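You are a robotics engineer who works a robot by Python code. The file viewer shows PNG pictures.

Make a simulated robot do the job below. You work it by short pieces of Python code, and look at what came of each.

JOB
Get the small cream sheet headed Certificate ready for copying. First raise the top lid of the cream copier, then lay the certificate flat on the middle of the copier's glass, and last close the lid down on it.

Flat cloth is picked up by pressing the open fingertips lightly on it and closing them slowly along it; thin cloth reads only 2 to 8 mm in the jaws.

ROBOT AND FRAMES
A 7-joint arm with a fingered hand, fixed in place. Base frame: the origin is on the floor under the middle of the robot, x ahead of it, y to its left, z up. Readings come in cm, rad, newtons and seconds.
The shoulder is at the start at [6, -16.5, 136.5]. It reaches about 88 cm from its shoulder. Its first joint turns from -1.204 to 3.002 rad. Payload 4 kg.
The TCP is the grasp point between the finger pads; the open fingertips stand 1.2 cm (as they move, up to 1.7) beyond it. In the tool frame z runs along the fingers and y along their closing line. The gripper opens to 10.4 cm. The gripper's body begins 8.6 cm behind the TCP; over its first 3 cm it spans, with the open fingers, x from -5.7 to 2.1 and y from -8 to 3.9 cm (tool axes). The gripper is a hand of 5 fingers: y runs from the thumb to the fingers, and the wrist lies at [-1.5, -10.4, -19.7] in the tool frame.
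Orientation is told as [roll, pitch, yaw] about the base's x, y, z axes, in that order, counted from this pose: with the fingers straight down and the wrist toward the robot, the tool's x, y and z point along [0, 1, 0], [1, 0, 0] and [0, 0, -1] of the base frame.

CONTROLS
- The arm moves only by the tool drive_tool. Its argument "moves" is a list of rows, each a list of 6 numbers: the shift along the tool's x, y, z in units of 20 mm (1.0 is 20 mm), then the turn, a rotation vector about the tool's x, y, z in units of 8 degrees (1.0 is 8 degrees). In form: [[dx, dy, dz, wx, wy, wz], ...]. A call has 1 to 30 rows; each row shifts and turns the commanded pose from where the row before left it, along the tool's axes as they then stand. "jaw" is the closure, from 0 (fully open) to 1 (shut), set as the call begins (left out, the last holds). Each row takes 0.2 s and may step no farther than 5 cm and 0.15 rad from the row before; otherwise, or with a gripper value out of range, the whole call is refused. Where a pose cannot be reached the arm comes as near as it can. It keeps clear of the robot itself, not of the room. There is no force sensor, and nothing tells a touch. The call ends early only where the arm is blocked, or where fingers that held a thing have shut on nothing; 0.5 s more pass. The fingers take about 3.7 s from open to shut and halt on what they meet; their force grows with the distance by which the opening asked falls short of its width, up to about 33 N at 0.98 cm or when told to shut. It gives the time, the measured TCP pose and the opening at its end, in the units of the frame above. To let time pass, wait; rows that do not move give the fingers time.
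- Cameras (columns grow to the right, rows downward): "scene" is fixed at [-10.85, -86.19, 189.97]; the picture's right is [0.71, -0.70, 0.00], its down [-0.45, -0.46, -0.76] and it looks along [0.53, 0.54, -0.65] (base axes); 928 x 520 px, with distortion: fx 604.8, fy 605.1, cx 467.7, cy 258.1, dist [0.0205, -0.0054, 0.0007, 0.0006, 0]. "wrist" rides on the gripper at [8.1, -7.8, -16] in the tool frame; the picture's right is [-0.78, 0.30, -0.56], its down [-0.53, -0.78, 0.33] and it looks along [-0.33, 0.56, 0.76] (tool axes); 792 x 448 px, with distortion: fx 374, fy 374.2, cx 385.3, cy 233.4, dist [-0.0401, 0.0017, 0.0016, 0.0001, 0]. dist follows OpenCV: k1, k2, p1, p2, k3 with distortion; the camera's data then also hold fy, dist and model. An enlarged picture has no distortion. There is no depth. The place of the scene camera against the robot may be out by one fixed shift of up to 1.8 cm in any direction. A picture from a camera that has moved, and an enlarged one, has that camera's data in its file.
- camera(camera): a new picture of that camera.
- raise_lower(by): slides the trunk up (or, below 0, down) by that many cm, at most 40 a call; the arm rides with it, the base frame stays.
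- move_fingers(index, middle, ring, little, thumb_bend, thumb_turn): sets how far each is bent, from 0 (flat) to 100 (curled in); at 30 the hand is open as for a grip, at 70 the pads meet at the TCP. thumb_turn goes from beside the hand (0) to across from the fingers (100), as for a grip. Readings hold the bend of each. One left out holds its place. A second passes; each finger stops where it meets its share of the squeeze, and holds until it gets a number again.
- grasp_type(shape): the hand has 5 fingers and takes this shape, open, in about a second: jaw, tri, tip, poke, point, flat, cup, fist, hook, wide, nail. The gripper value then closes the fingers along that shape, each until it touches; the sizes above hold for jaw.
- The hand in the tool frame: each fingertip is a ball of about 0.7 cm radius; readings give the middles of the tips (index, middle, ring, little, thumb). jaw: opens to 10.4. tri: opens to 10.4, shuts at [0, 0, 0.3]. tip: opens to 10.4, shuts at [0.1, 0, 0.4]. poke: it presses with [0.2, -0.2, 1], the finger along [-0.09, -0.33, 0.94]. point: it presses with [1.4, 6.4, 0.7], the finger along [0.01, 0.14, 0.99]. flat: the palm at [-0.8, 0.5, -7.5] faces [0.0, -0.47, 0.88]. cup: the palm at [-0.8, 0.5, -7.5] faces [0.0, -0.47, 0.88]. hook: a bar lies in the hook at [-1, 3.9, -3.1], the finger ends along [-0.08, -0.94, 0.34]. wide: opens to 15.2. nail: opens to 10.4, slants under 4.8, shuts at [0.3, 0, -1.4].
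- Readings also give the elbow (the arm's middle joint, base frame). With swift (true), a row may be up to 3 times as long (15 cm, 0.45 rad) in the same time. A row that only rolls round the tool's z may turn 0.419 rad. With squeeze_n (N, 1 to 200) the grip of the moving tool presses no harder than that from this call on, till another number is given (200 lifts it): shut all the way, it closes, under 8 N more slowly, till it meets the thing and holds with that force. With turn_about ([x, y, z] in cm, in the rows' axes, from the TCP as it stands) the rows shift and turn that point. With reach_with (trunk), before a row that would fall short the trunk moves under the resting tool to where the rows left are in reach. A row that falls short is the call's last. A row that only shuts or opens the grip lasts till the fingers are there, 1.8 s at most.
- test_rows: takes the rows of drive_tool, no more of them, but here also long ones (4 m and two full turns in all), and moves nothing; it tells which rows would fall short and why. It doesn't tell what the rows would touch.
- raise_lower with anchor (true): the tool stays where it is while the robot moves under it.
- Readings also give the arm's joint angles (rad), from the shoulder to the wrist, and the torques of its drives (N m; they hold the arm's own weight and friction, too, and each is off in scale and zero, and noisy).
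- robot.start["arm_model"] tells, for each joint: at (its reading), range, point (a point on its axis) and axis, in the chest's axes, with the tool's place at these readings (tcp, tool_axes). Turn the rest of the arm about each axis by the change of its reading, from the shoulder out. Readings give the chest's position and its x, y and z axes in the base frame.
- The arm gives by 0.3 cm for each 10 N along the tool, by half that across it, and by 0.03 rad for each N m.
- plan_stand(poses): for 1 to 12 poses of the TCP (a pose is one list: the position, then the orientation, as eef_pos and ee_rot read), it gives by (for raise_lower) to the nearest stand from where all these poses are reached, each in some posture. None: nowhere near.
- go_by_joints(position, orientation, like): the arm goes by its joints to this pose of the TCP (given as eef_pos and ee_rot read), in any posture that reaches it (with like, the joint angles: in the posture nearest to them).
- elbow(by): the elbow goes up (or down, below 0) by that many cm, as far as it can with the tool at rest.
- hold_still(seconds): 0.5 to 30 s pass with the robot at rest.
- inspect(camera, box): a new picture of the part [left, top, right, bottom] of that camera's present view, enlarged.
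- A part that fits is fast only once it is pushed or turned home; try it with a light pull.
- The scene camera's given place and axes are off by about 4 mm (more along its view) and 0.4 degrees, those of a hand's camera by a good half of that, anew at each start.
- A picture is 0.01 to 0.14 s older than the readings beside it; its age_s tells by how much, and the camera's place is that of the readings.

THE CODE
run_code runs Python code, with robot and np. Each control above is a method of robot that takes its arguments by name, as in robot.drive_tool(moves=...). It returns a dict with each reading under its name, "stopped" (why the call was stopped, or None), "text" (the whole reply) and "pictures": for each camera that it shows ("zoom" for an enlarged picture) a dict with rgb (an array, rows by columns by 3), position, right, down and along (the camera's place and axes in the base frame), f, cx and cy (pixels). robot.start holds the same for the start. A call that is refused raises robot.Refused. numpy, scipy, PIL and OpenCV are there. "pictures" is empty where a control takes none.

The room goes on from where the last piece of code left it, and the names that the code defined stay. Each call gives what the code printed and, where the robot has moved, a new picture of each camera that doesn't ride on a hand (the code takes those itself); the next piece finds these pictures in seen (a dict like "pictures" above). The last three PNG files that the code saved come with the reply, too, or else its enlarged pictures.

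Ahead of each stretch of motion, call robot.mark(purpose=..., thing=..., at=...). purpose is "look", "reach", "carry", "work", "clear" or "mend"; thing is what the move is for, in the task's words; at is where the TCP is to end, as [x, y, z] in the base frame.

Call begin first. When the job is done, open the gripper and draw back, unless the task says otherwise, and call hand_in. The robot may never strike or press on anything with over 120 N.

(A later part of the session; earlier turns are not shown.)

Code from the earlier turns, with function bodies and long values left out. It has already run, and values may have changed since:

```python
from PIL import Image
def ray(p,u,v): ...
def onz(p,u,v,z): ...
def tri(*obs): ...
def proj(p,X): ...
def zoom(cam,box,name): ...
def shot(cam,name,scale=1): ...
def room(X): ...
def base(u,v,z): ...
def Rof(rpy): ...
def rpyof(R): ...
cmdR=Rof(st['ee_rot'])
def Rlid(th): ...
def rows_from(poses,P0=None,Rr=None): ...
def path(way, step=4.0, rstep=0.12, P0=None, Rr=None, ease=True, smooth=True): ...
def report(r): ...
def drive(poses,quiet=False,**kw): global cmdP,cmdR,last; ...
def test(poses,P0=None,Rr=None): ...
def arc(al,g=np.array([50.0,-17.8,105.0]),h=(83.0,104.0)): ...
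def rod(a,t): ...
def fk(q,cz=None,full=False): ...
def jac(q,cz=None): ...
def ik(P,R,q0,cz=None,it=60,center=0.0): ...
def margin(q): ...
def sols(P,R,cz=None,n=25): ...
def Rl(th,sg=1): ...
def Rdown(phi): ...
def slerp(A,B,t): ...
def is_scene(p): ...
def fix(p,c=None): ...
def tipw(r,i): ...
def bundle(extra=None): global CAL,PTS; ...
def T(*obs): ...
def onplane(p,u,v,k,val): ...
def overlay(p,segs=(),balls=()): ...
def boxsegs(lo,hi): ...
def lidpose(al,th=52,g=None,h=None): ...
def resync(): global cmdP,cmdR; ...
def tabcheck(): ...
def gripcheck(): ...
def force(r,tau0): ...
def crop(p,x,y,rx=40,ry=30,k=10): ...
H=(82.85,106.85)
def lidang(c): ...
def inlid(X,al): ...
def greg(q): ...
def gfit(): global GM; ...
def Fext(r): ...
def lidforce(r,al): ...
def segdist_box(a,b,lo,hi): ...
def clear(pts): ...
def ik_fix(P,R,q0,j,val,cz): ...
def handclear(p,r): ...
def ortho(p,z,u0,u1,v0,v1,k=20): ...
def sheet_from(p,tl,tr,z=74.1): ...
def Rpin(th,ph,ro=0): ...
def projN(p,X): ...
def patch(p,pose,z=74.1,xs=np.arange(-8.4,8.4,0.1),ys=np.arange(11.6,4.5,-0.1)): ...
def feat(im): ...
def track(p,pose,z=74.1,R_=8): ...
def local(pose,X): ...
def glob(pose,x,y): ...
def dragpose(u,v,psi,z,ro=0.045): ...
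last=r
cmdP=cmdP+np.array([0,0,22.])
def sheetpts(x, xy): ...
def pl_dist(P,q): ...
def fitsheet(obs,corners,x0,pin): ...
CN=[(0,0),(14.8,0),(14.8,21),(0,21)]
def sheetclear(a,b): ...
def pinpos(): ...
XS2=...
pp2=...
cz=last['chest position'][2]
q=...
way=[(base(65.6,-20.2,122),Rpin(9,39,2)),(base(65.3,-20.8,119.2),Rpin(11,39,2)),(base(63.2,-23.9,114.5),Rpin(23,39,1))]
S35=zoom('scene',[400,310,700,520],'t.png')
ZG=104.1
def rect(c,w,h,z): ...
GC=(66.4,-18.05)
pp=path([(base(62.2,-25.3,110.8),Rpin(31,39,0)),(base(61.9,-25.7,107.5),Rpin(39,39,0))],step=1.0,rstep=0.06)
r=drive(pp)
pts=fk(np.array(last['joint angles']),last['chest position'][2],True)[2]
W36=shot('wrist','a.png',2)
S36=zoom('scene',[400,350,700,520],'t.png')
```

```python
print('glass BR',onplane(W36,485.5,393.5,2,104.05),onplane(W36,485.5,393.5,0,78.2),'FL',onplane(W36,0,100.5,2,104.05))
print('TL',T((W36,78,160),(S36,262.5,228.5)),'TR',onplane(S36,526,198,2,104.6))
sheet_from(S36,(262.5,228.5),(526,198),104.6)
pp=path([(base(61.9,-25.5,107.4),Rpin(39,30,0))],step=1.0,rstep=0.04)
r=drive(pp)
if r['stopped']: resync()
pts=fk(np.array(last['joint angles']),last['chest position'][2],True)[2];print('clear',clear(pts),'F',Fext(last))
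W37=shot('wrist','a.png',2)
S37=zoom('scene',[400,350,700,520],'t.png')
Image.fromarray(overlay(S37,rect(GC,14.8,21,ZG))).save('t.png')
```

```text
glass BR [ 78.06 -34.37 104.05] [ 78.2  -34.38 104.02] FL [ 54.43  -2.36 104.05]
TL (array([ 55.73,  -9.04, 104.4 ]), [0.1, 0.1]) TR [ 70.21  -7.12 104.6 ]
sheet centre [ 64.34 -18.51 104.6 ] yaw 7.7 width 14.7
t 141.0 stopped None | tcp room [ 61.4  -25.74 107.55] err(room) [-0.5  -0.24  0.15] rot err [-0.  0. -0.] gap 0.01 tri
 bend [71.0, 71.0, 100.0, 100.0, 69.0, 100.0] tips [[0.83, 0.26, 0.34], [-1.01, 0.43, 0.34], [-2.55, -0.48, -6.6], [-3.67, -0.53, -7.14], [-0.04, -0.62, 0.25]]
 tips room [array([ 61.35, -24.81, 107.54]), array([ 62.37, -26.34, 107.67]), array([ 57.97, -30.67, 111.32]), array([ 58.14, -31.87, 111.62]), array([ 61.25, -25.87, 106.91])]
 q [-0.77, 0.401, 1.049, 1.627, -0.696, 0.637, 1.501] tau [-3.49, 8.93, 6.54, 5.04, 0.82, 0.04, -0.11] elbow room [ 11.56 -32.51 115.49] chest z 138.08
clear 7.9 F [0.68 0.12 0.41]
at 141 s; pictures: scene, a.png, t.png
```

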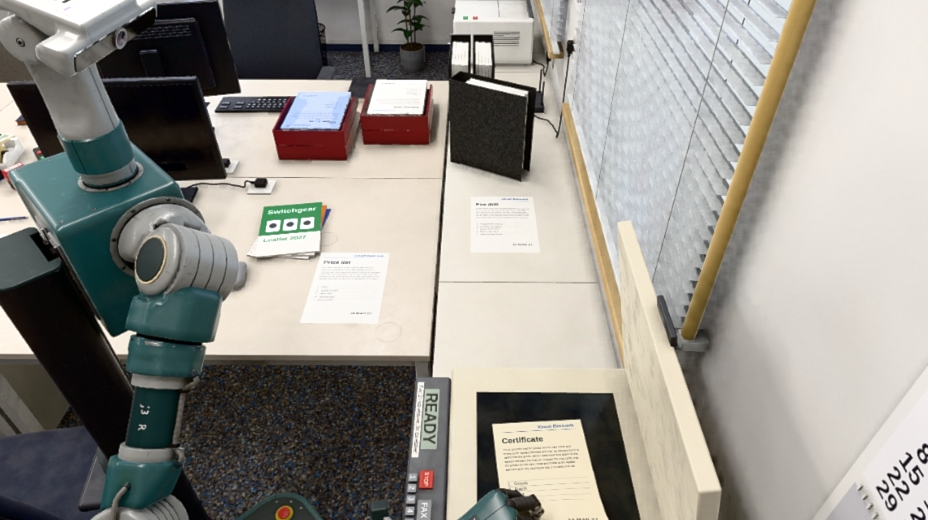

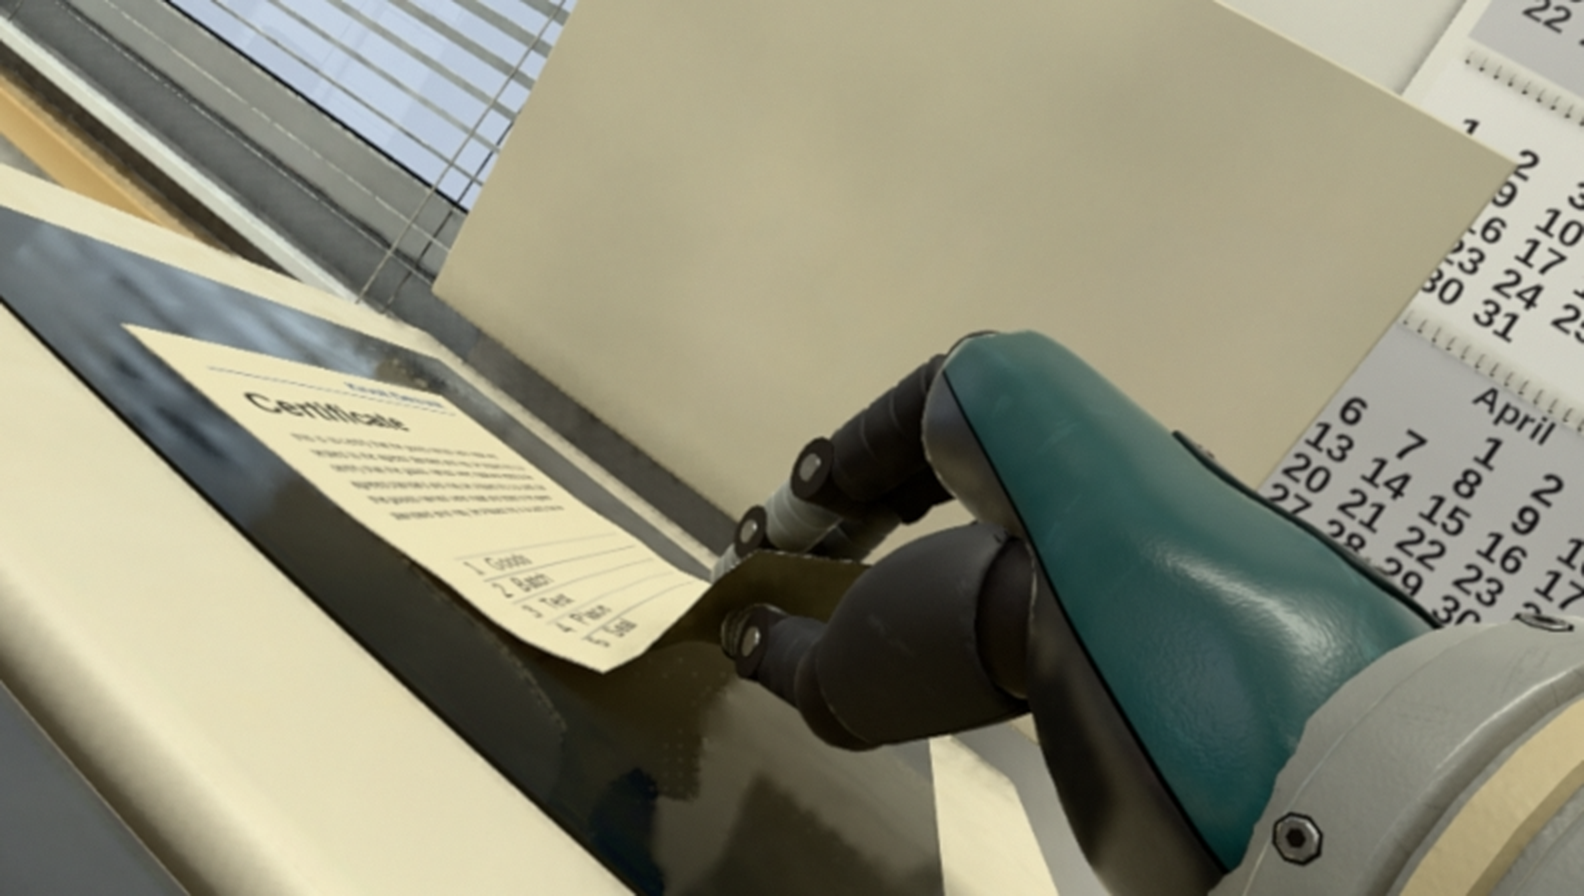

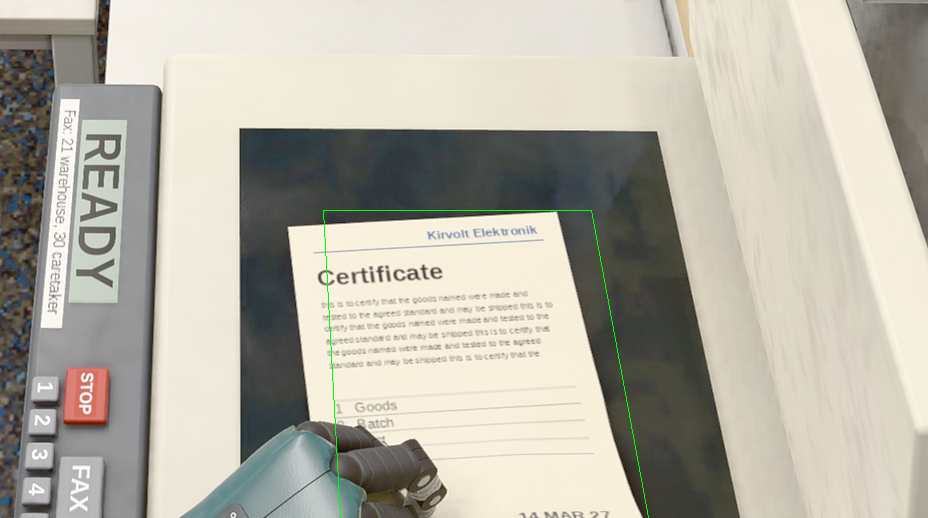

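```python
GC=(66.3,-18.2)
sheet_from(S37,(288,226.5),(556.5,212),104.1)
pp=path([(base(62.8,-24.9,107.5),Rpin(40,26,0))],step=0.5,rstep=0.03)
r=drive(pp,quiet=True)
S38=zoom('scene',[400,350,700,520],'t.png');SG=track(S38,(66.3,-18.2,0),104.1,4)
if abs(SG[0]-66.5)<1.3 and abs(SG[1]+18)<1.3:
    robot.mark(purpose='clear',thing='small cream sheet headed Certificate',at=[float(x) for x in base(56,-28,108)])
    r=drive([(cmdP,cmdR)]*2,jaw=0.78)
print('F',Fext(last))
W38=shot('wrist','a.png',2)
S38=zoom('scene',[400,350,700,520],'t.png');SG=track(S38,(66.3,-18.2,0),104.1,4)
Image.fromarray(overlay(S38,rect(GC,14.8,21,ZG))).save('t.png')
```

```text
sheet centre [ 65.14 -18.63 104.1 ] yaw 3.7 width 14.84
SHEET [ 66.6 -18.3  -0.5] score 0.75
t 144.0 stopped None | tcp room [ 62.44 -24.96 107.75] err(room) [-0.36 -0.06  0.25] rot err [-0.01 -0.    0.  ] gap 2.34 tri
 bend [61.0, 61.0, 95.0, 96.0, 61.0, 100.0] tips [[0.83, 1.76, 0.48], [-0.86, 1.81, 0.38], [-2.5, -0.72, -5.44], [-3.72, -0.77, -6.14], [-0.02, -2.11, 0.24]]
 tips room [array([ 63.42, -23.56, 108.8 ]), array([ 64.11, -25.1 , 108.9 ]), array([ 59.34, -29.23, 110.66]), array([ 59.36, -30.58, 111.07]), array([ 61.4 , -25.48, 105.97])]
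 q [-0.777, 0.4, 1.014, 1.689, -0.726, 0.494, 1.534] tau [-3.92, 8.92, 6.27, 5.18, 0.6, 0.04, -0.1] elbow room [ 11.04 -32.61 115.27] chest z 138.08
F [ 0.56  0.37 -0.08]
SHEET [ 67.22 -17.85  -3.  ] score 0.78
at 144 s; pictures: scene, a.png, t.png
```

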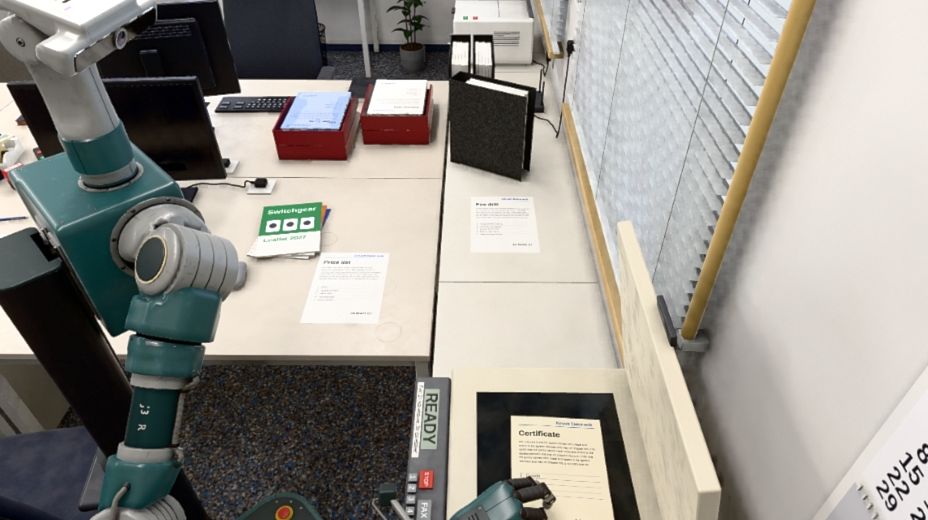

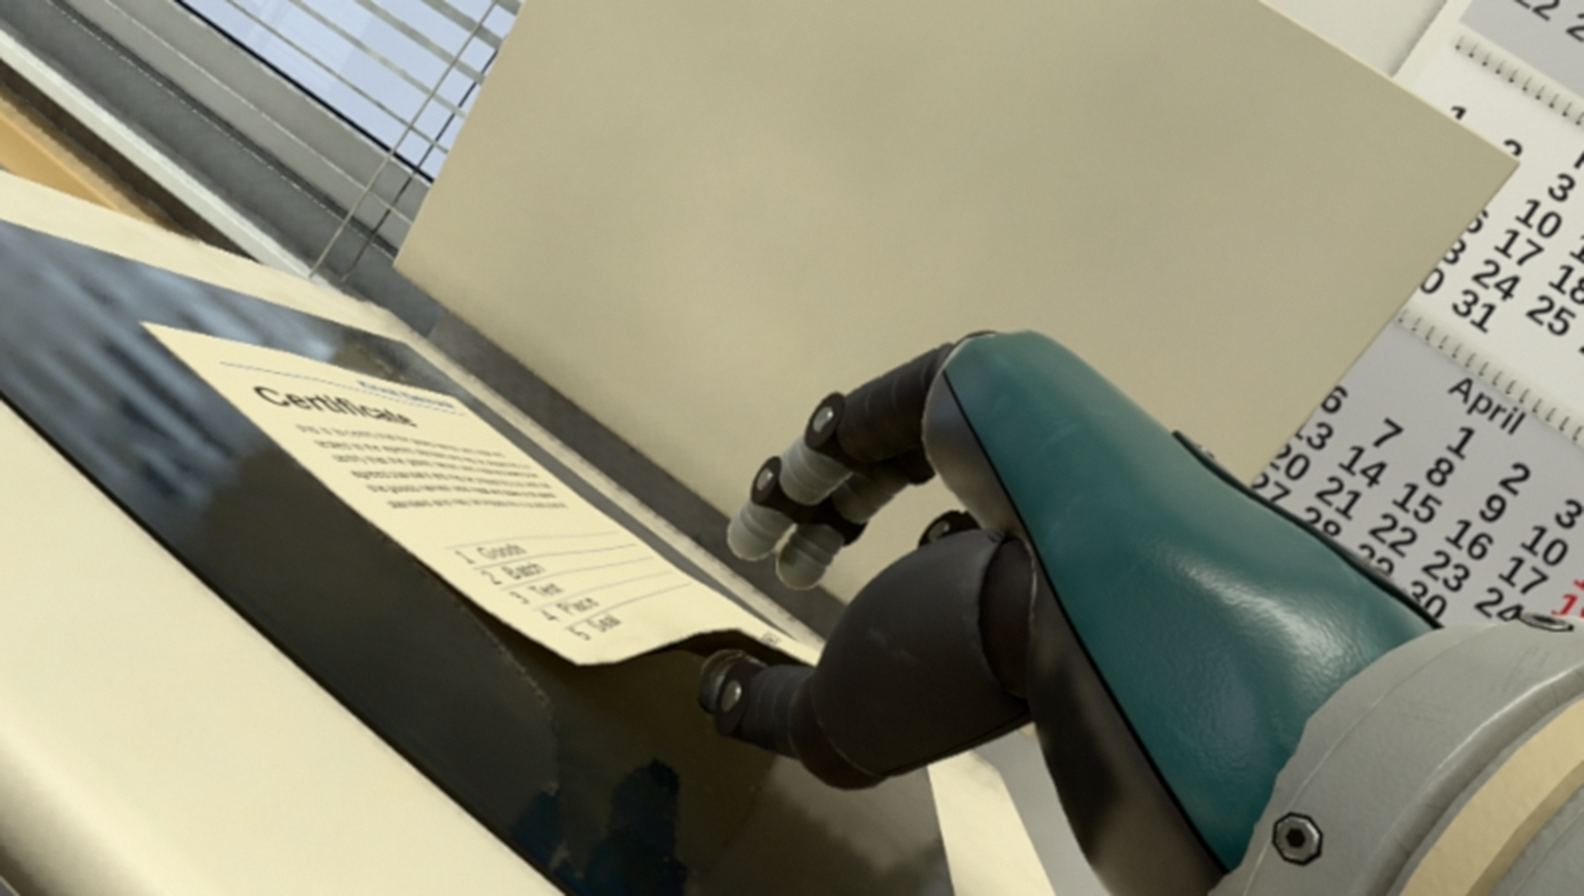

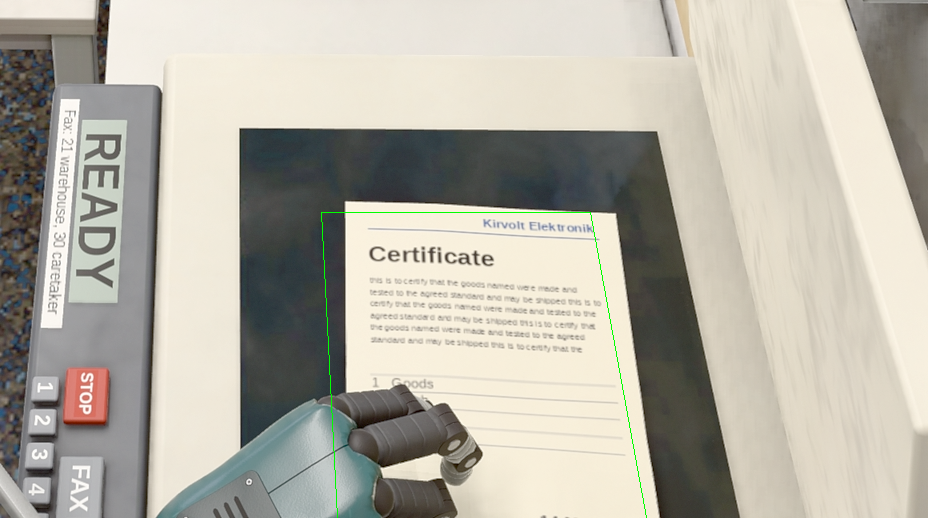

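```python
pp=path([(base(58.5,-26.1,107.5),Rpin(43,26,0)),(base(56.5,-26.6,109.0),Rpin(47,26,0))],step=1.5,rstep=0.05)
t=test(pp)
r=drive(pp);print('F',Fext(last))
W39=shot('wrist','a.png',2)
S39=zoom('scene',[400,350,700,520],'t.png');SG=track(S39,(66.3,-18.2,0),104.1,4)
Image.fromarray(overlay(S39,rect(GC,14.8,21,ZG))).save('t.png')
```

```text
every row is in reach
fingertips at the last pose, as now bent (base frame): [[23.0, -58.2, 110.0], [22.5, -59.8, 110.0], [16.4, -59.4, 112.6], [15.5, -60.4, 113.1], [20.0, -58.0, 107.4]]
t 145.7 stopped None | tcp room [ 56.18 -26.63 109.22] err(room) [-0.32 -0.03  0.22] rot err [ 0.   -0.01  0.  ] gap 2.19 tri
 bend [61.0, 61.0, 95.0, 96.0, 62.0, 100.0] tips [[0.83, 1.76, 0.48], [-0.86, 1.81, 0.38], [-2.5, -0.72, -5.44], [-3.68, -0.79, -6.21], [0.03, -1.92, 0.3]]
 tips room [array([ 57.28, -25.18, 110.07]), array([ 57.98, -26.72, 110.18]), array([ 53.44, -30.71, 112.72]), array([ 53.43, -32.02, 113.24]), array([ 55.08, -27.13, 107.69])]
 q [-1.037, 0.337, 1.066, 1.88, -0.75, 0.433, 1.681] tau [-6.98, 5.89, 7.17, 4.41, 0.62, -0.24, -0.07] elbow room [  5.73 -35.54 120.84] chest z 138.11
F [0.24 0.04 0.84]
SHEET [ 67.31 -17.94  -2.  ] score 0.77
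at 146 s; pictures: scene, a.png, t.png
```

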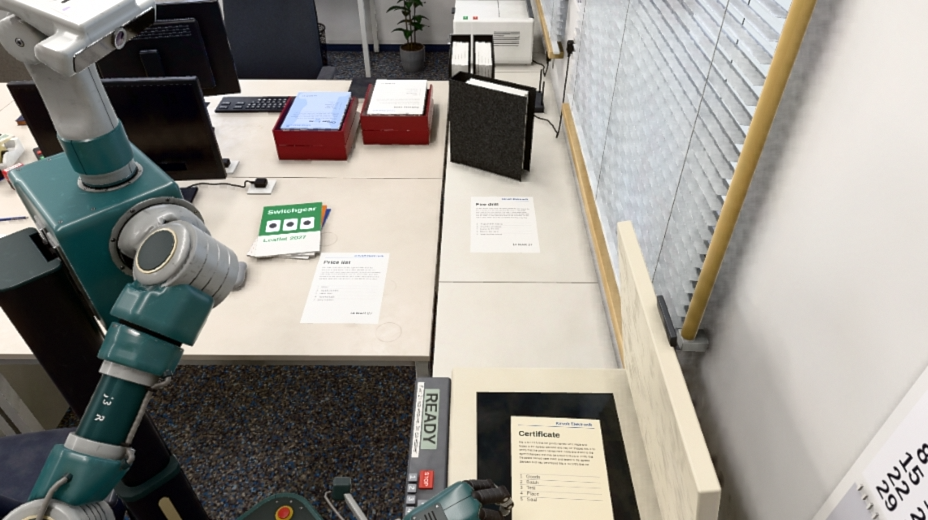

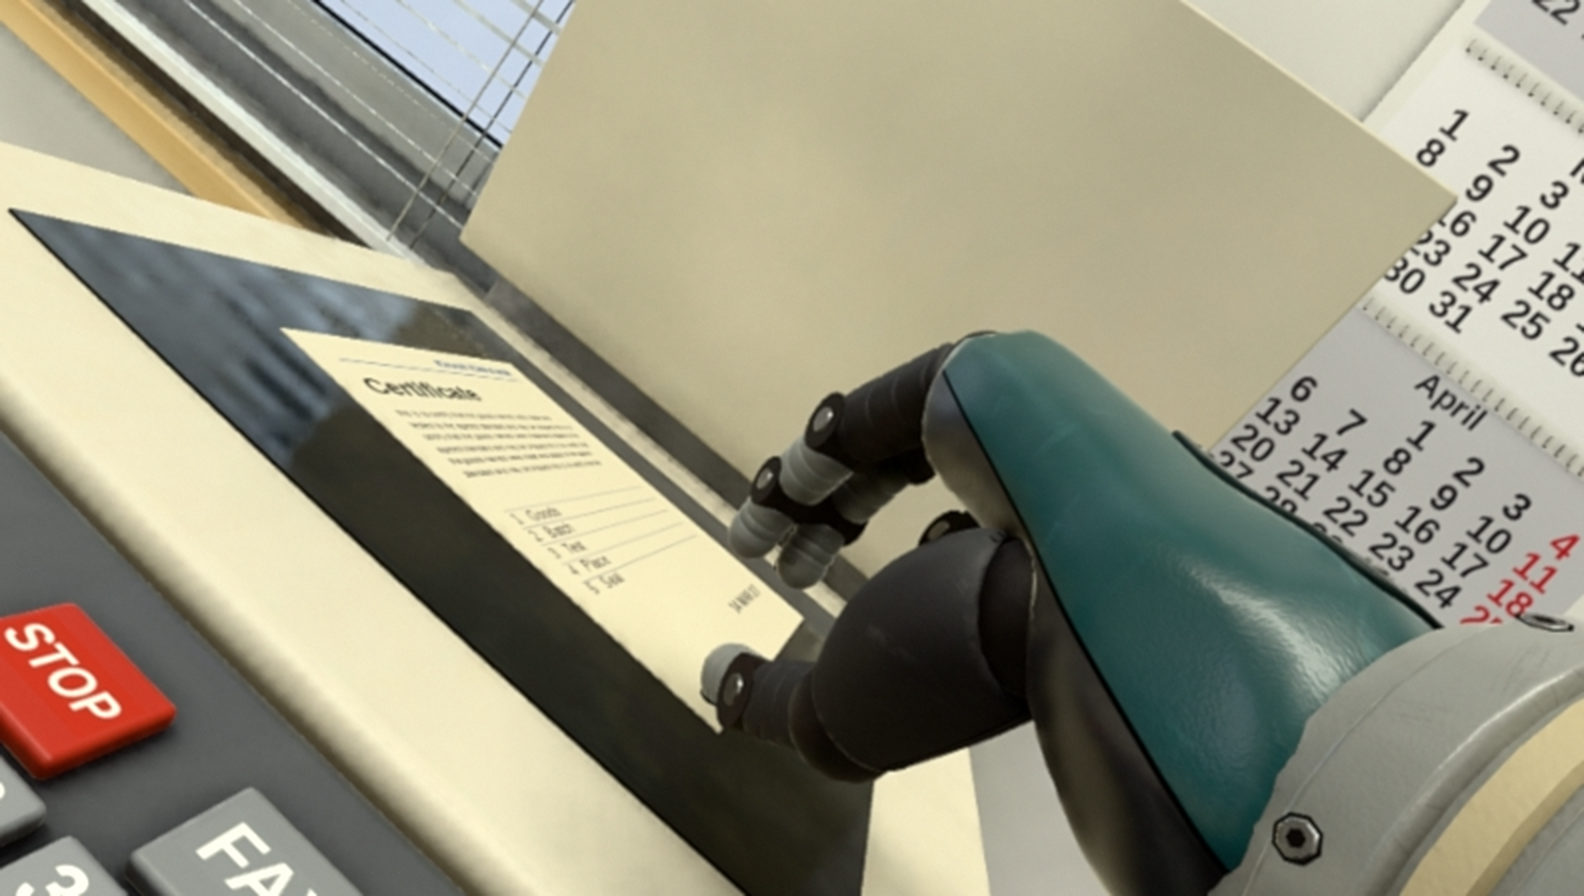

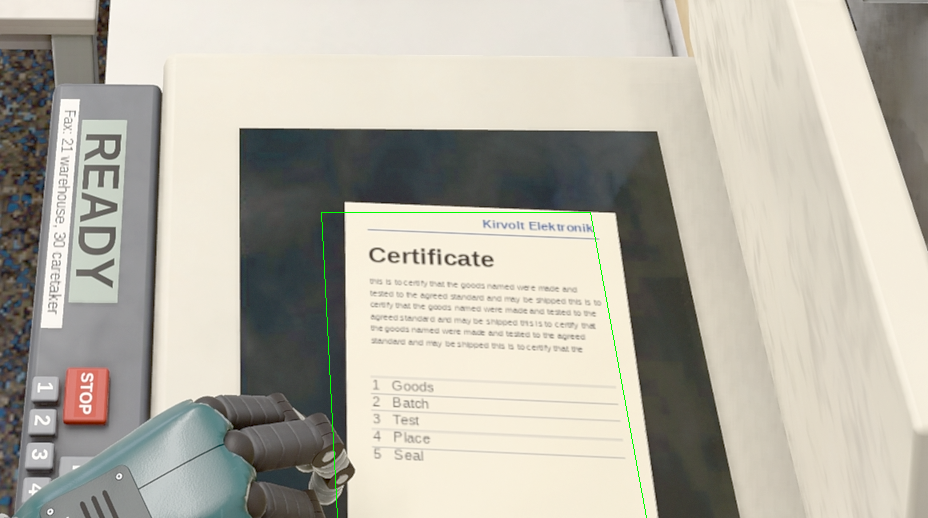

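```python
print('corners',[onplane(W39,u_,v_,2,104.1) for u_,v_ in ((139.5,163.5),(258,182),(402.5,309.5),(359,366.5))])
Ft=np.array([-0.25,5.8,0.35])
gF=np.array([53.9,-26.5,107.45])
def closepose(al,off=0,th=88,ph=10):
    Rr=Rpin(th,ph);return arc(al,gF+[0,0,off],H)-Rr@Ft,Rr
Rc=Rpin(80,10)
p1=path([(base(57,-27,118),Rpin(55,23)),(base(61,-27.5,134),Rpin(72,15)),(base(66,-27.5,141.3),Rc)],step=4,rstep=0.1)
c0=closepose(78.5,1.3,80);print(room(c0[0]),room(c0[0]+c0[1]@Ft))
p2=path([(base(71.5,-27.4,141.3),Rc),(c0[0]+base(-0.2,0,3.2),Rc),c0],step=2.2,P0=p1[-1][0],Rr=p1[-1][1])
als=[77,74.5,71,66,60,54,48,42,36,30,24,18,13,9,6,4]
p3=[closepose(a,0,92-12*a/78.5) for a in als]
print(len(p1),len(p2),len(p3));t=test(p1[1::2]+[p1[-1]]+p2[1::2]+p3+[closepose(0,0,92)])
q=np.array(last['joint angles']);cz=last['chest position'][2]
for i,(a,b) in enumerate(p1+p2+p3):
    q,e,pts=ik(a,b,q,cz,it=14,center=0.1)
    if i%2==0 or i==len(p1+p2+p3)-1: print(i,q,round(e,2),'elbow',room(pts[3]),clear(pts),'tip',room(a+b@Ft),'thumb',room(a+b@[0,-6,0.2]))
```

```text
corners [array([ 59.98,  -7.3 , 104.1 ]), array([ 75.48,  -8.02, 104.1 ]), array([ 73.93, -29.06, 104.1 ]), array([ 59.02, -28.26, 104.1 ])]
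[ 73.21 -27.26 134.94] [ 78.94 -26.5  135.6 ]
10 8 16
would fall short: row 5, 6, 16, 17, 18, 19, 20 (row 5: joint 6, 7 at its end (1 is at the shoulder); short by 2.5 cm and 0.052 rad; another posture of the arm reaches the last pose; with reach_with the robot looks for a place from which the rows are in reach)
fingertips at the last pose, as now bent (base frame): [[16.8, -53.4, 107.6], [15.8, -54.8, 107.6], [13.0, -54.8, 113.6], [12.3, -55.6, 114.3], [13.3, -52.0, 107.8]]
0 [-1.08  0.37  1.09  1.89 -0.8   0.42  1.78] 0.01 elbow [  6.53 -36.44 122.61] 15.3 tip [ 60.78 -24.9  114.23] thumb [ 52.61 -28.51 106.52]
2 [-1.15  0.43  1.32  2.03 -1.36  0.5   2.53] 0.18 elbow [  7.44 -38.03 125.39] 24.4 tip [ 61.65 -25.29 121.02] thumb [ 52.58 -28.87 114.37]
4 [-1.02  0.59  1.61  2.06 -1.7   0.98  3.  ] 0.09 elbow [ 13.78 -38.44 123.85] 31.5 tip [ 63.55 -25.82 128.4 ] thumb [ 53.42 -29.02 123.26]
6 [-0.57  0.93  1.67  1.93 -1.97  1.63  3.  ] 2.41 elbow [ 28.33 -35.23 122.58] 23.8 tip [ 66.44 -26.28 135.34] thumb [ 55.5  -28.96 131.8 ]
8 [-0.08  1.21  1.37  1.68 -2.22  1.93  3.  ] 1.92 elbow [ 38.28 -31.16 127.98] 24.5 tip [ 70.6  -26.67 140.83] thumb [ 59.17 -28.62 138.63]
10 [ 0.22  1.25  1.13  1.58 -2.33  1.96  3.  ] 0.84 elbow [ 40.83 -29.18 129.65] 25.8 tip [ 72.73 -26.74 141.96] thumb [ 61.21 -28.52 140.06]
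12 [ 0.35  1.29  0.96  1.45 -2.36  1.87  3.  ] 0.2 elbow [ 41.76 -28.57 131.02] 24.2 tip [ 76.32 -26.69 141.96] thumb [ 64.81 -28.47 140.06]
14 [ 0.4   1.25  0.89  1.4  -2.4   1.81  2.98] 0.01 elbow [ 42.24 -27.61 130.07] 21.7 tip [ 78.51 -26.52 139.9 ] thumb [ 66.99 -28.3  138.  ]
16 [ 0.4   1.15  0.94  1.44 -2.48  1.81  2.92] 0.0 elbow [ 42.33 -25.98 127.04] 19.5 tip [ 78.93 -26.5  136.39] thumb [ 67.41 -28.28 134.49]
18 [ 0.38  1.08  1.02  1.54 -2.52  1.87  2.9 ] 0.0 elbow [ 41.96 -25.21 125.09] 20.4 tip [ 76.92 -26.5  135.19] thumb [ 65.4  -28.28 133.34]
20 [ 0.32  1.04  1.1   1.64 -2.52  1.95  2.9 ] 0.0 elbow [ 41.22 -25.11 123.59] 19.7 tip [ 73.99 -26.5  134.42] thumb [ 62.44 -28.28 132.75]
22 [ 0.11  0.98  1.28  1.82 -2.42  2.01  2.97] 0.7 elbow [ 38.21 -26.72 120.91] 17.6 tip [ 68.89 -26.5  132.22] thumb [ 57.3  -28.29 130.9 ]
24 [-0.12  0.88  1.44  1.99 -2.29  2.01  3.  ] 1.35 elbow [ 33.55 -28.59 117.94] 17.0 tip [ 63.92 -26.5  128.77] thumb [ 52.3  -28.3  127.82]
26 [-0.23  0.73  1.52  2.12 -2.24  2.01  3.  ] 1.1 elbow [ 28.91 -28.51 114.6 ] 17.8 tip [ 59.78 -26.5  124.35] thumb [ 48.13 -28.3  123.78]
28 [-0.3   0.55  1.54  2.2  -2.24  1.98  2.98] 0.01 elbow [ 23.83 -27.25 111.45] 20.4 tip [ 56.65 -26.5  119.17] thumb [ 44.98 -28.3  118.98]
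30 [-0.34  0.4   1.51  2.22 -2.27  1.89  2.91] 0.01 elbow [ 19.35 -25.31 109.22] 21.9 tip [ 54.78 -26.5  113.95] thumb [ 43.11 -28.3  114.1 ]
32 [-0.34  0.31  1.48  2.21 -2.32  1.82  2.85] 0.0 elbow [ 17.08 -23.76 108.15] 21.8 tip [ 54.12 -26.5  110.47] thumb [ 42.46 -28.3  110.85]
33 [-0.34  0.29  1.47  2.21 -2.33  1.8   2.83] 0.0 elbow [ 16.56 -23.29 107.88] 21.5 tip [ 54.01 -26.5  109.47] thumb [ 42.36 -28.3  109.9 ]
at 146 s; pictures: scene
```

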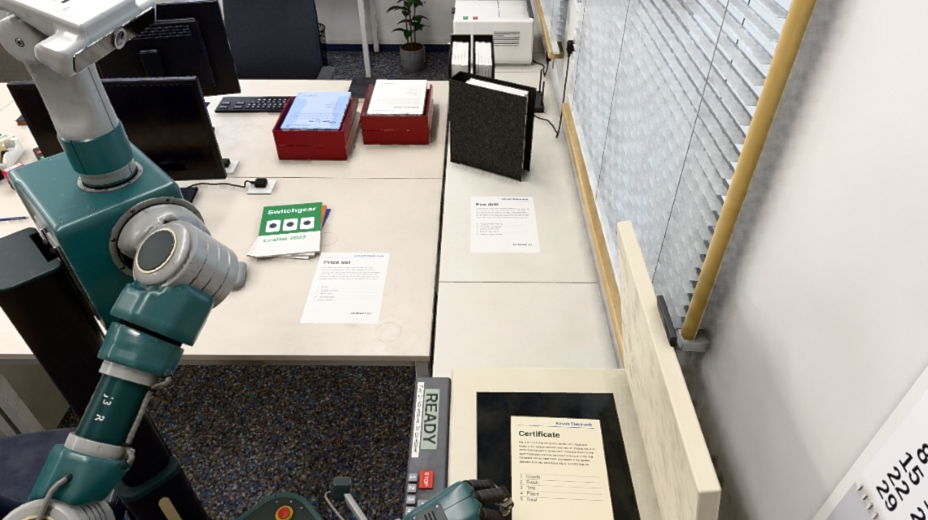

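```python
Ft=np.array([0.5,5.8,0.35])
def mk(ph,vv):
    global gF
    gF=np.array([54.1,vv,107.45])
    Rc=Rpin(80,ph);c0=closepose(78.5,1.3,80,ph);c=room(c0[0])
    p1=path([(base(57.5,-27,118),Rpin(54,(26+ph)/2)),(base(62,c[1],134),Rpin(70,ph)),(base(67,c[1],141.3),Rc)],step=4,rstep=0.1)
    p2=path([(base(c[0]-1.8,c[1],141.3),Rc),(c0[0]+base(-0.2,0,3.2),Rc),c0],step=2.2,P0=p1[-1][0],Rr=p1[-1][1])
    p3=[closepose(a,0,95-15*a/78.5,ph) for a in als]
    return p1,p2,p3
for ph,vv in ((30,-25),(38,-25)):
    p1,p2,p3=mk(ph,vv);print(ph,vv);t=test(p1+p2[1::2]+p3[1:]+[closepose(0,0,95,ph)])
    q=np.array(last['joint angles']);cz=last['chest position'][2];ms=[]
    for i,(a,b) in enumerate(p1+p2+p3):
        q,e,pts=ik(a,b,q,cz,it=14,center=0.1);ms.append(margin(q))
    print(np.array(ms),q,'thumb',room(a+b@[0,-6,0.2]))
```

```text
30 -25
every row is in reach
fingertips at the last pose, as now bent (base frame): [[16.9, -54.3, 107.8], [16.5, -56.0, 107.8], [14.2, -57.0, 113.9], [13.8, -58.1, 114.7], [13.2, -54.2, 108.3]]
[0.08 0.   0.   0.03 0.09 0.13 0.16 0.13 0.14 0.16 0.18 0.21 0.25 0.27
 0.29 0.29 0.3  0.3  0.26 0.25 0.22 0.19 0.17 0.15 0.14 0.14 0.15 0.16
 0.19 0.22 0.25 0.27 0.29 0.31] [-0.67  0.46  1.41  2.03 -1.96  1.62  2.7 ] thumb [ 44.28 -31.31 110.48]
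38 -25
every row is in reach
fingertips at the last pose, as now bent (base frame): [[16.7, -54.8, 107.8], [16.6, -56.5, 107.8], [14.4, -57.9, 113.9], [14.2, -59.0, 114.6], [13.0, -55.2, 108.2]]
[0.09 0.01 0.   0.03 0.09 0.13 0.16 0.18 0.22 0.25 0.25 0.28 0.3  0.33
 0.38 0.41 0.43 0.45 0.44 0.41 0.37 0.33 0.29 0.26 0.24 0.24 0.26 0.27
 0.3  0.33 0.35 0.38 0.39 0.4 ] [-0.72  0.51  1.41  1.95 -1.85  1.6   2.56] thumb [ 45.26 -32.63 110.48]
at 146 s; pictures: scene
```

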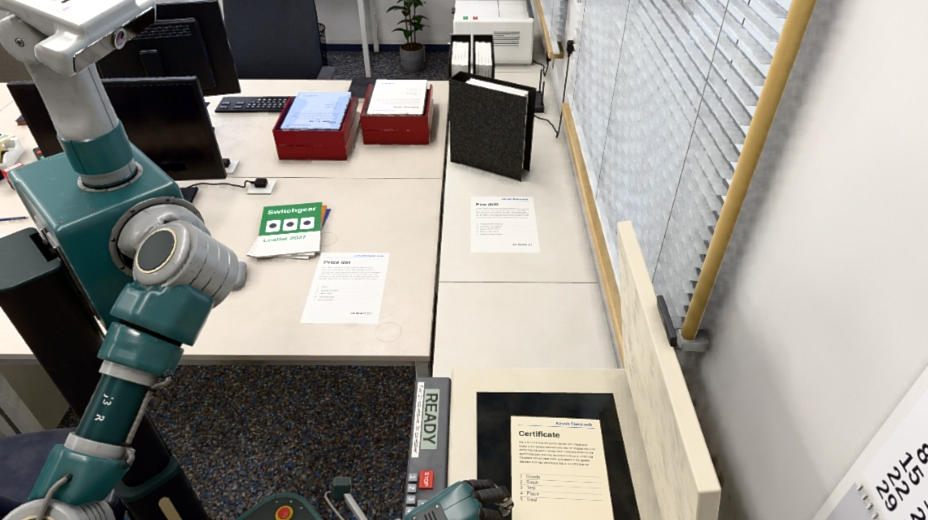

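```python
p1,p2,p3=mk(30,-25)
robot.mark(purpose='reach',thing="top edge of the copier's lid",at=[float(x) for x in p2[-1][0]])
r=drive(p1,jaw=0.0,squeeze_n=33)
if not r['stopped']:
    W40=shot('wrist','c.png',2)
    r=robot.grasp_type(shape='jaw');last=r
    r=drive(p2);print('F',Fext(last))
if r['stopped']: resync()
W41=shot('wrist','a.png',2)
S41=zoom('scene',[440,280,800,520],'b.png')
```

```text
t 148.4 stopped None | tcp room [ 66.31 -28.66 141.41] err(room) [-0.69 -0.34  0.11] rot err [-0. -0.  0.] gap 9.65 tri
 bend [31.0, 30.0, 95.0, 96.0, 35.0, 97.0] tips [[0.77, 5.59, 0.43], [-0.89, 5.92, 0.44], [-2.5, -0.72, -5.44], [-3.68, -0.79, -6.21], [-0.06, -5.96, 0.1]]
 tips room [array([ 70.77, -25.22, 141.97]), array([ 71.88, -26.5 , 142.02]), array([ 66.1 , -31.65, 146.65]), array([ 66.51, -32.77, 147.39]), array([ 61.27, -31.62, 140.26])]
 q [-0.862, 1.302, 1.909, 1.421, -1.761, 1.737, 2.861] tau [0.86, 12.01, 4.42, 2.61, 0.29, -1.04, -0.16] elbow room [ 35.1  -35.42 134.14] chest z 138.16
t 152.6 stopped None | tcp room [ 73.91 -28.46 134.89] err(room) [-0.32 -0.14  0.15] rot err [-0.   -0.01  0.  ] gap 9.47 jaw
 bend [32.0, 30.0, 30.0, 32.0, 35.0, 97.0] tips [[0.6, 5.84, 0.38], [-1.15, 5.85, 0.41], [-2.74, 5.91, 0.07], [-4.28, 5.65, -1.8], [-0.06, -5.96, 0.1]]
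 tips room [array([ 78.65, -25.04, 135.54]), array([ 79.54, -26.55, 135.52]), array([ 80.33, -27.93, 135.88]), array([ 80.58, -29.55, 137.68]), array([ 68.87, -31.43, 133.74])]
 q [-0.827, 1.332, 1.637, 1.232, -1.721, 1.475, 2.74] tau [3.2, 13.26, 5.94, 3.27, 0.35, -0.86, -0.1] elbow room [ 35.98 -34.78 133.84] chest z 138.05
F [-0.55 -0.04  0.4 ]
at 153 s; pictures: scene, c.png, a.png, b.png
```

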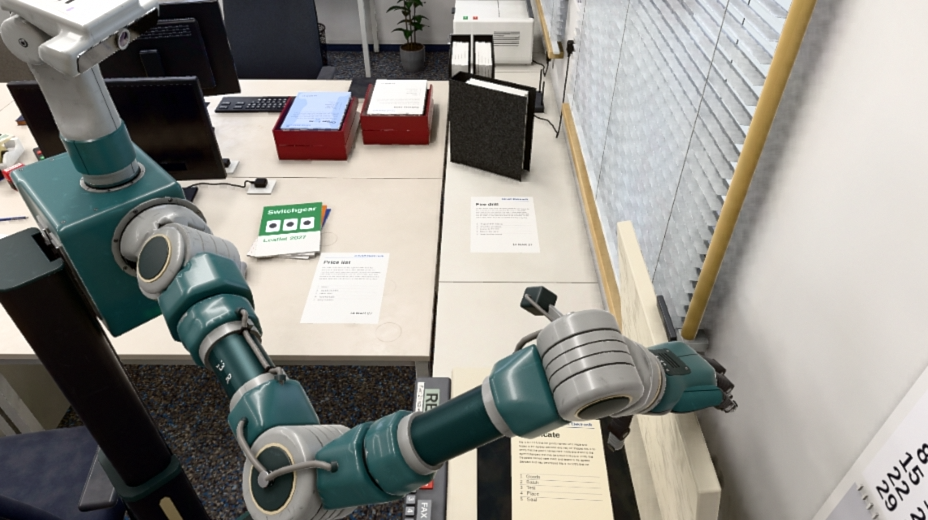

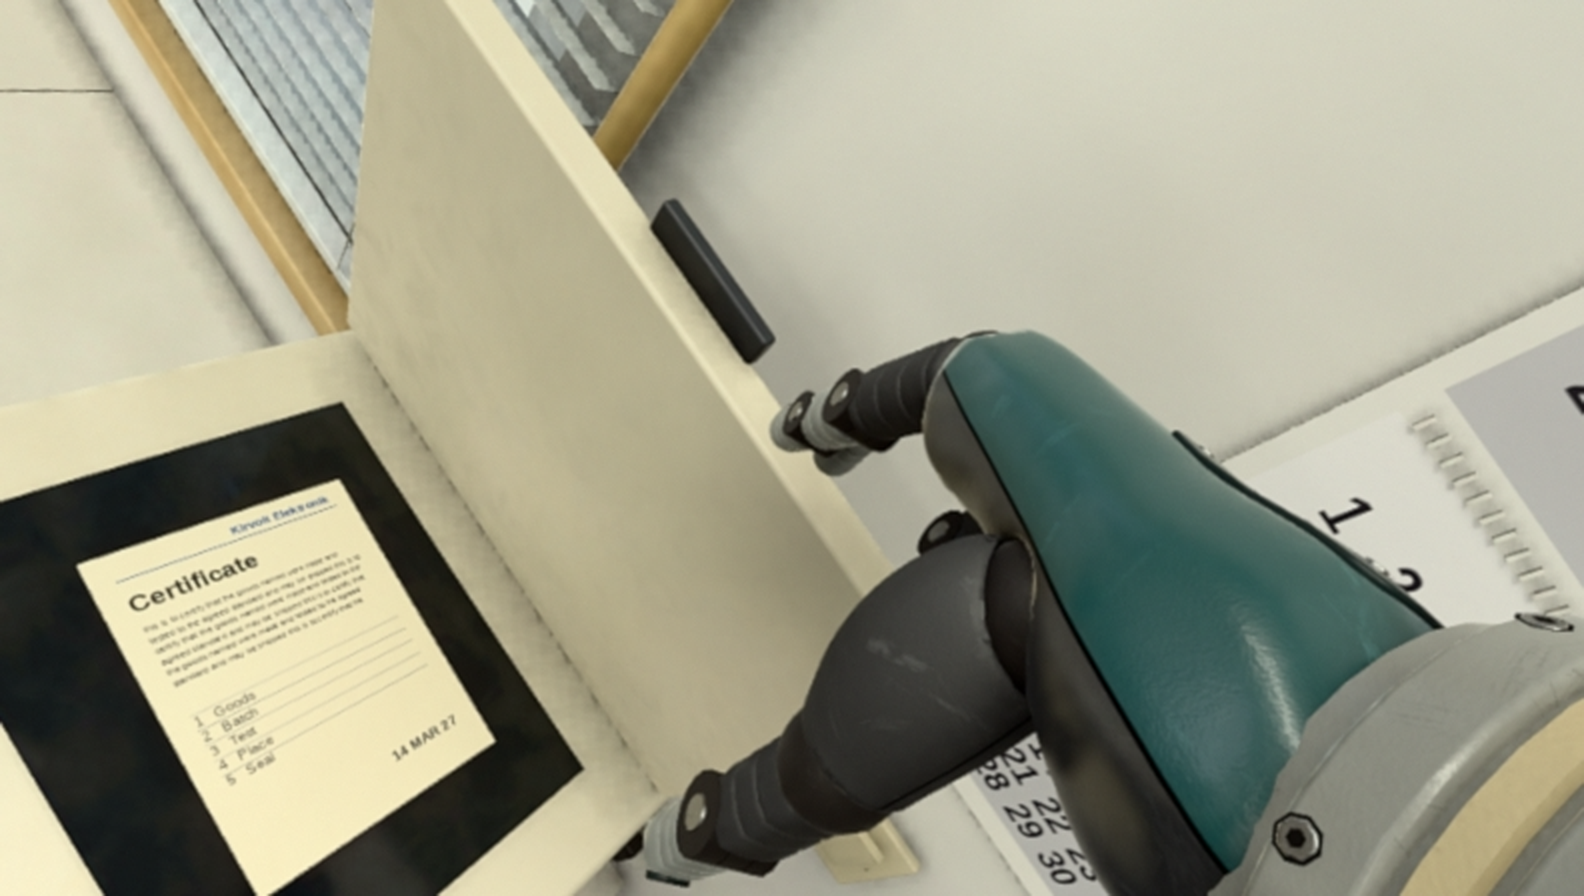

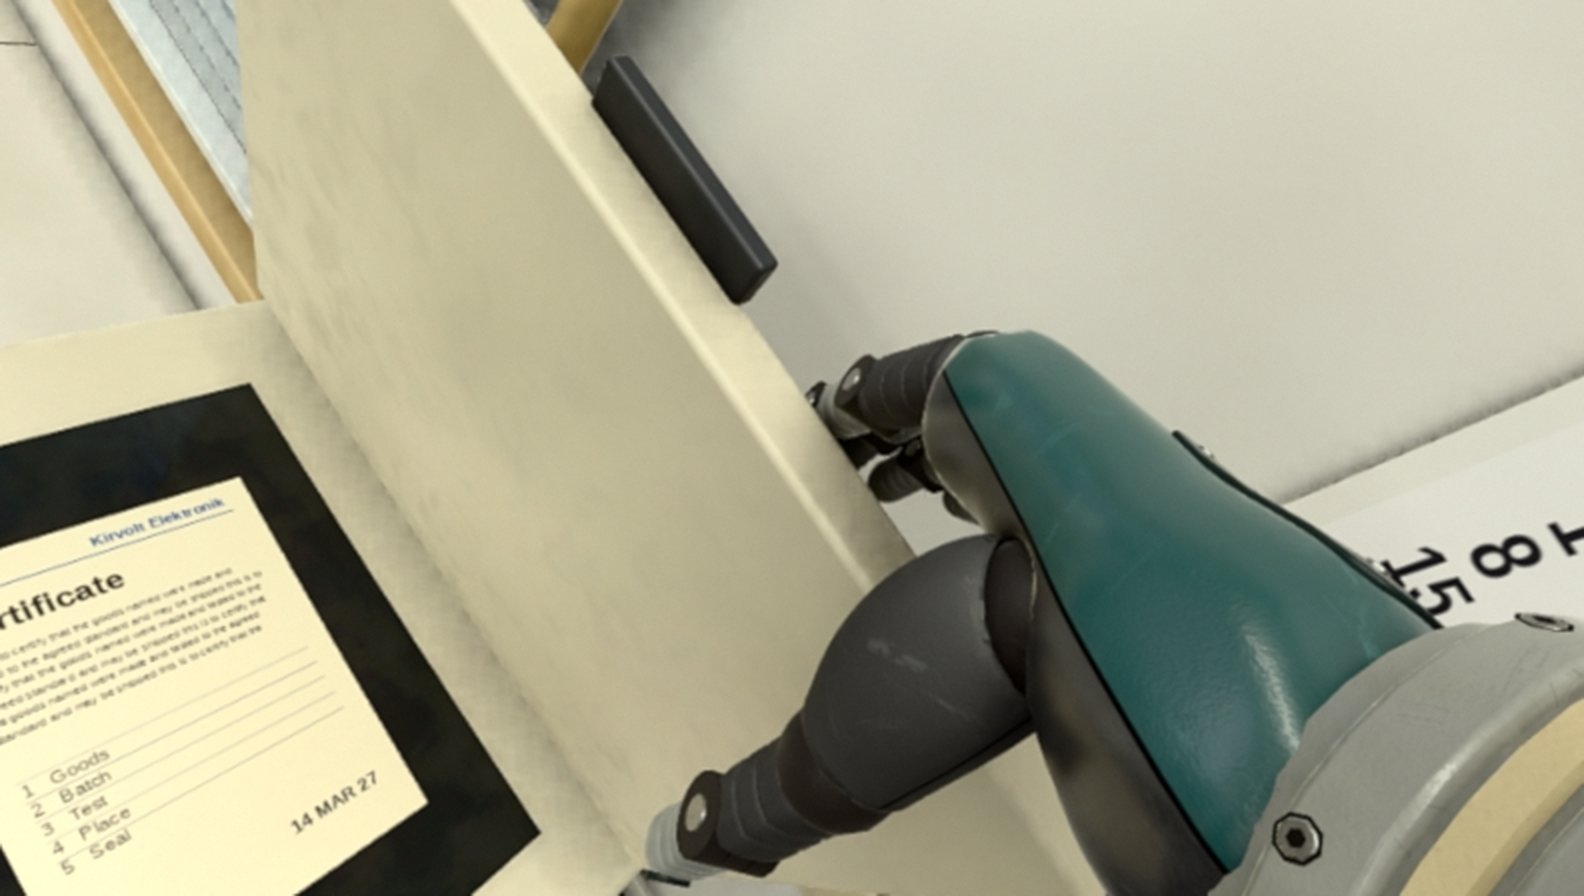

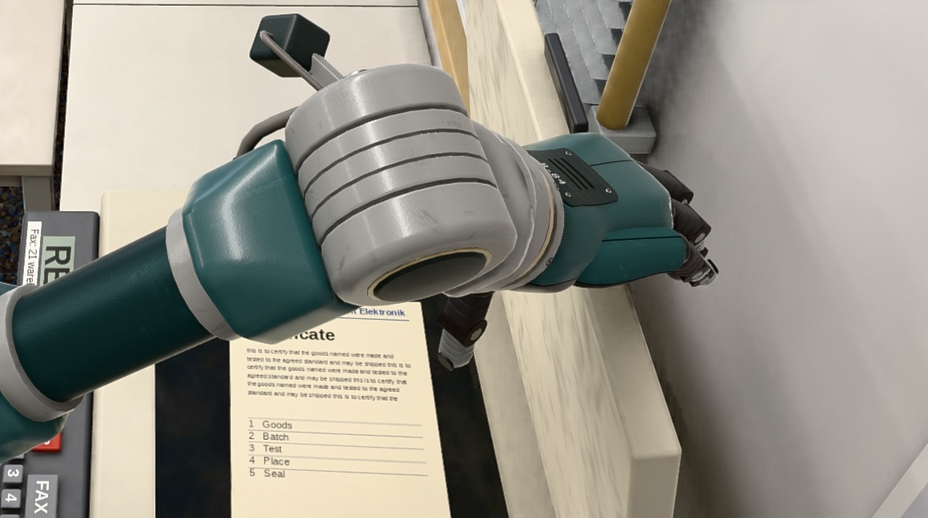

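```python
gb=[onplane(W40,u_,v_,2,104.05) for u_,v_ in ((171.5,201),(292,384.5))];sh=[onplane(W40,u_,v_,2,104.1) for u_,v_ in ((38,282),(170,239.5),(248,371))]
gc=(gb[0]+gb[1])/2-[12,0,0];sc=(sh[0]+sh[2])/2;print(gb,sh,'offset',sc-gc)
if np.linalg.norm((sc-gc)[:2])<1.5:
    robot.mark(purpose='work',thing="close the copier's lid",at=[float(x) for x in closepose(0,0,95,30)[0]])
    r=drive(p3);print('F',Fext(last))
    if r['stopped']: resync()
    W42=shot('wrist','a.png',2)
    S42=zoom('scene',[380,300,720,520],'b.png')
```

```text
[array([ 78.5 ,  -2.35, 104.05]), array([ 78.21, -34.28, 104.05])] [array([ 60.3,  -7.1, 104.1]), array([ 75.23,  -7.87, 104.1 ]), array([ 74.19, -29.01, 104.1 ])] offset [0.89 0.26 0.05]
t 157.6 stopped None | tcp room [ 49.13 -28.42 110.36] err(room) [-0.34 -0.11  0.13] rot err [-0.01 -0.01  0.01] gap 9.51 jaw
 bend [31.0, 30.0, 30.0, 32.0, 35.0, 97.0] tips [[0.68, 5.83, 0.24], [-1.15, 5.85, 0.41], [-2.74, 5.91, 0.07], [-4.28, 5.65, -1.8], [-0.06, -5.96, 0.1]]
 tips room [array([ 53.84, -24.96, 109.72]), array([ 54.75, -26.55, 109.55]), array([ 55.61, -27.89, 109.9 ]), array([ 56.25, -29.28, 111.79]), array([ 43.99, -31.41, 110.67])]
 q [-0.778, 0.459, 1.407, 2.056, -1.901, 1.531, 2.742] tau [-3.62, 8.55, 5.23, 3.86, 0.21, -0.73, -0.08] elbow room [ 13.07 -34.05 116.7 ] chest z 138.09
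F [ 0.89  0.92 -1.57]
at 158 s; pictures: scene, a.png, b.png
```

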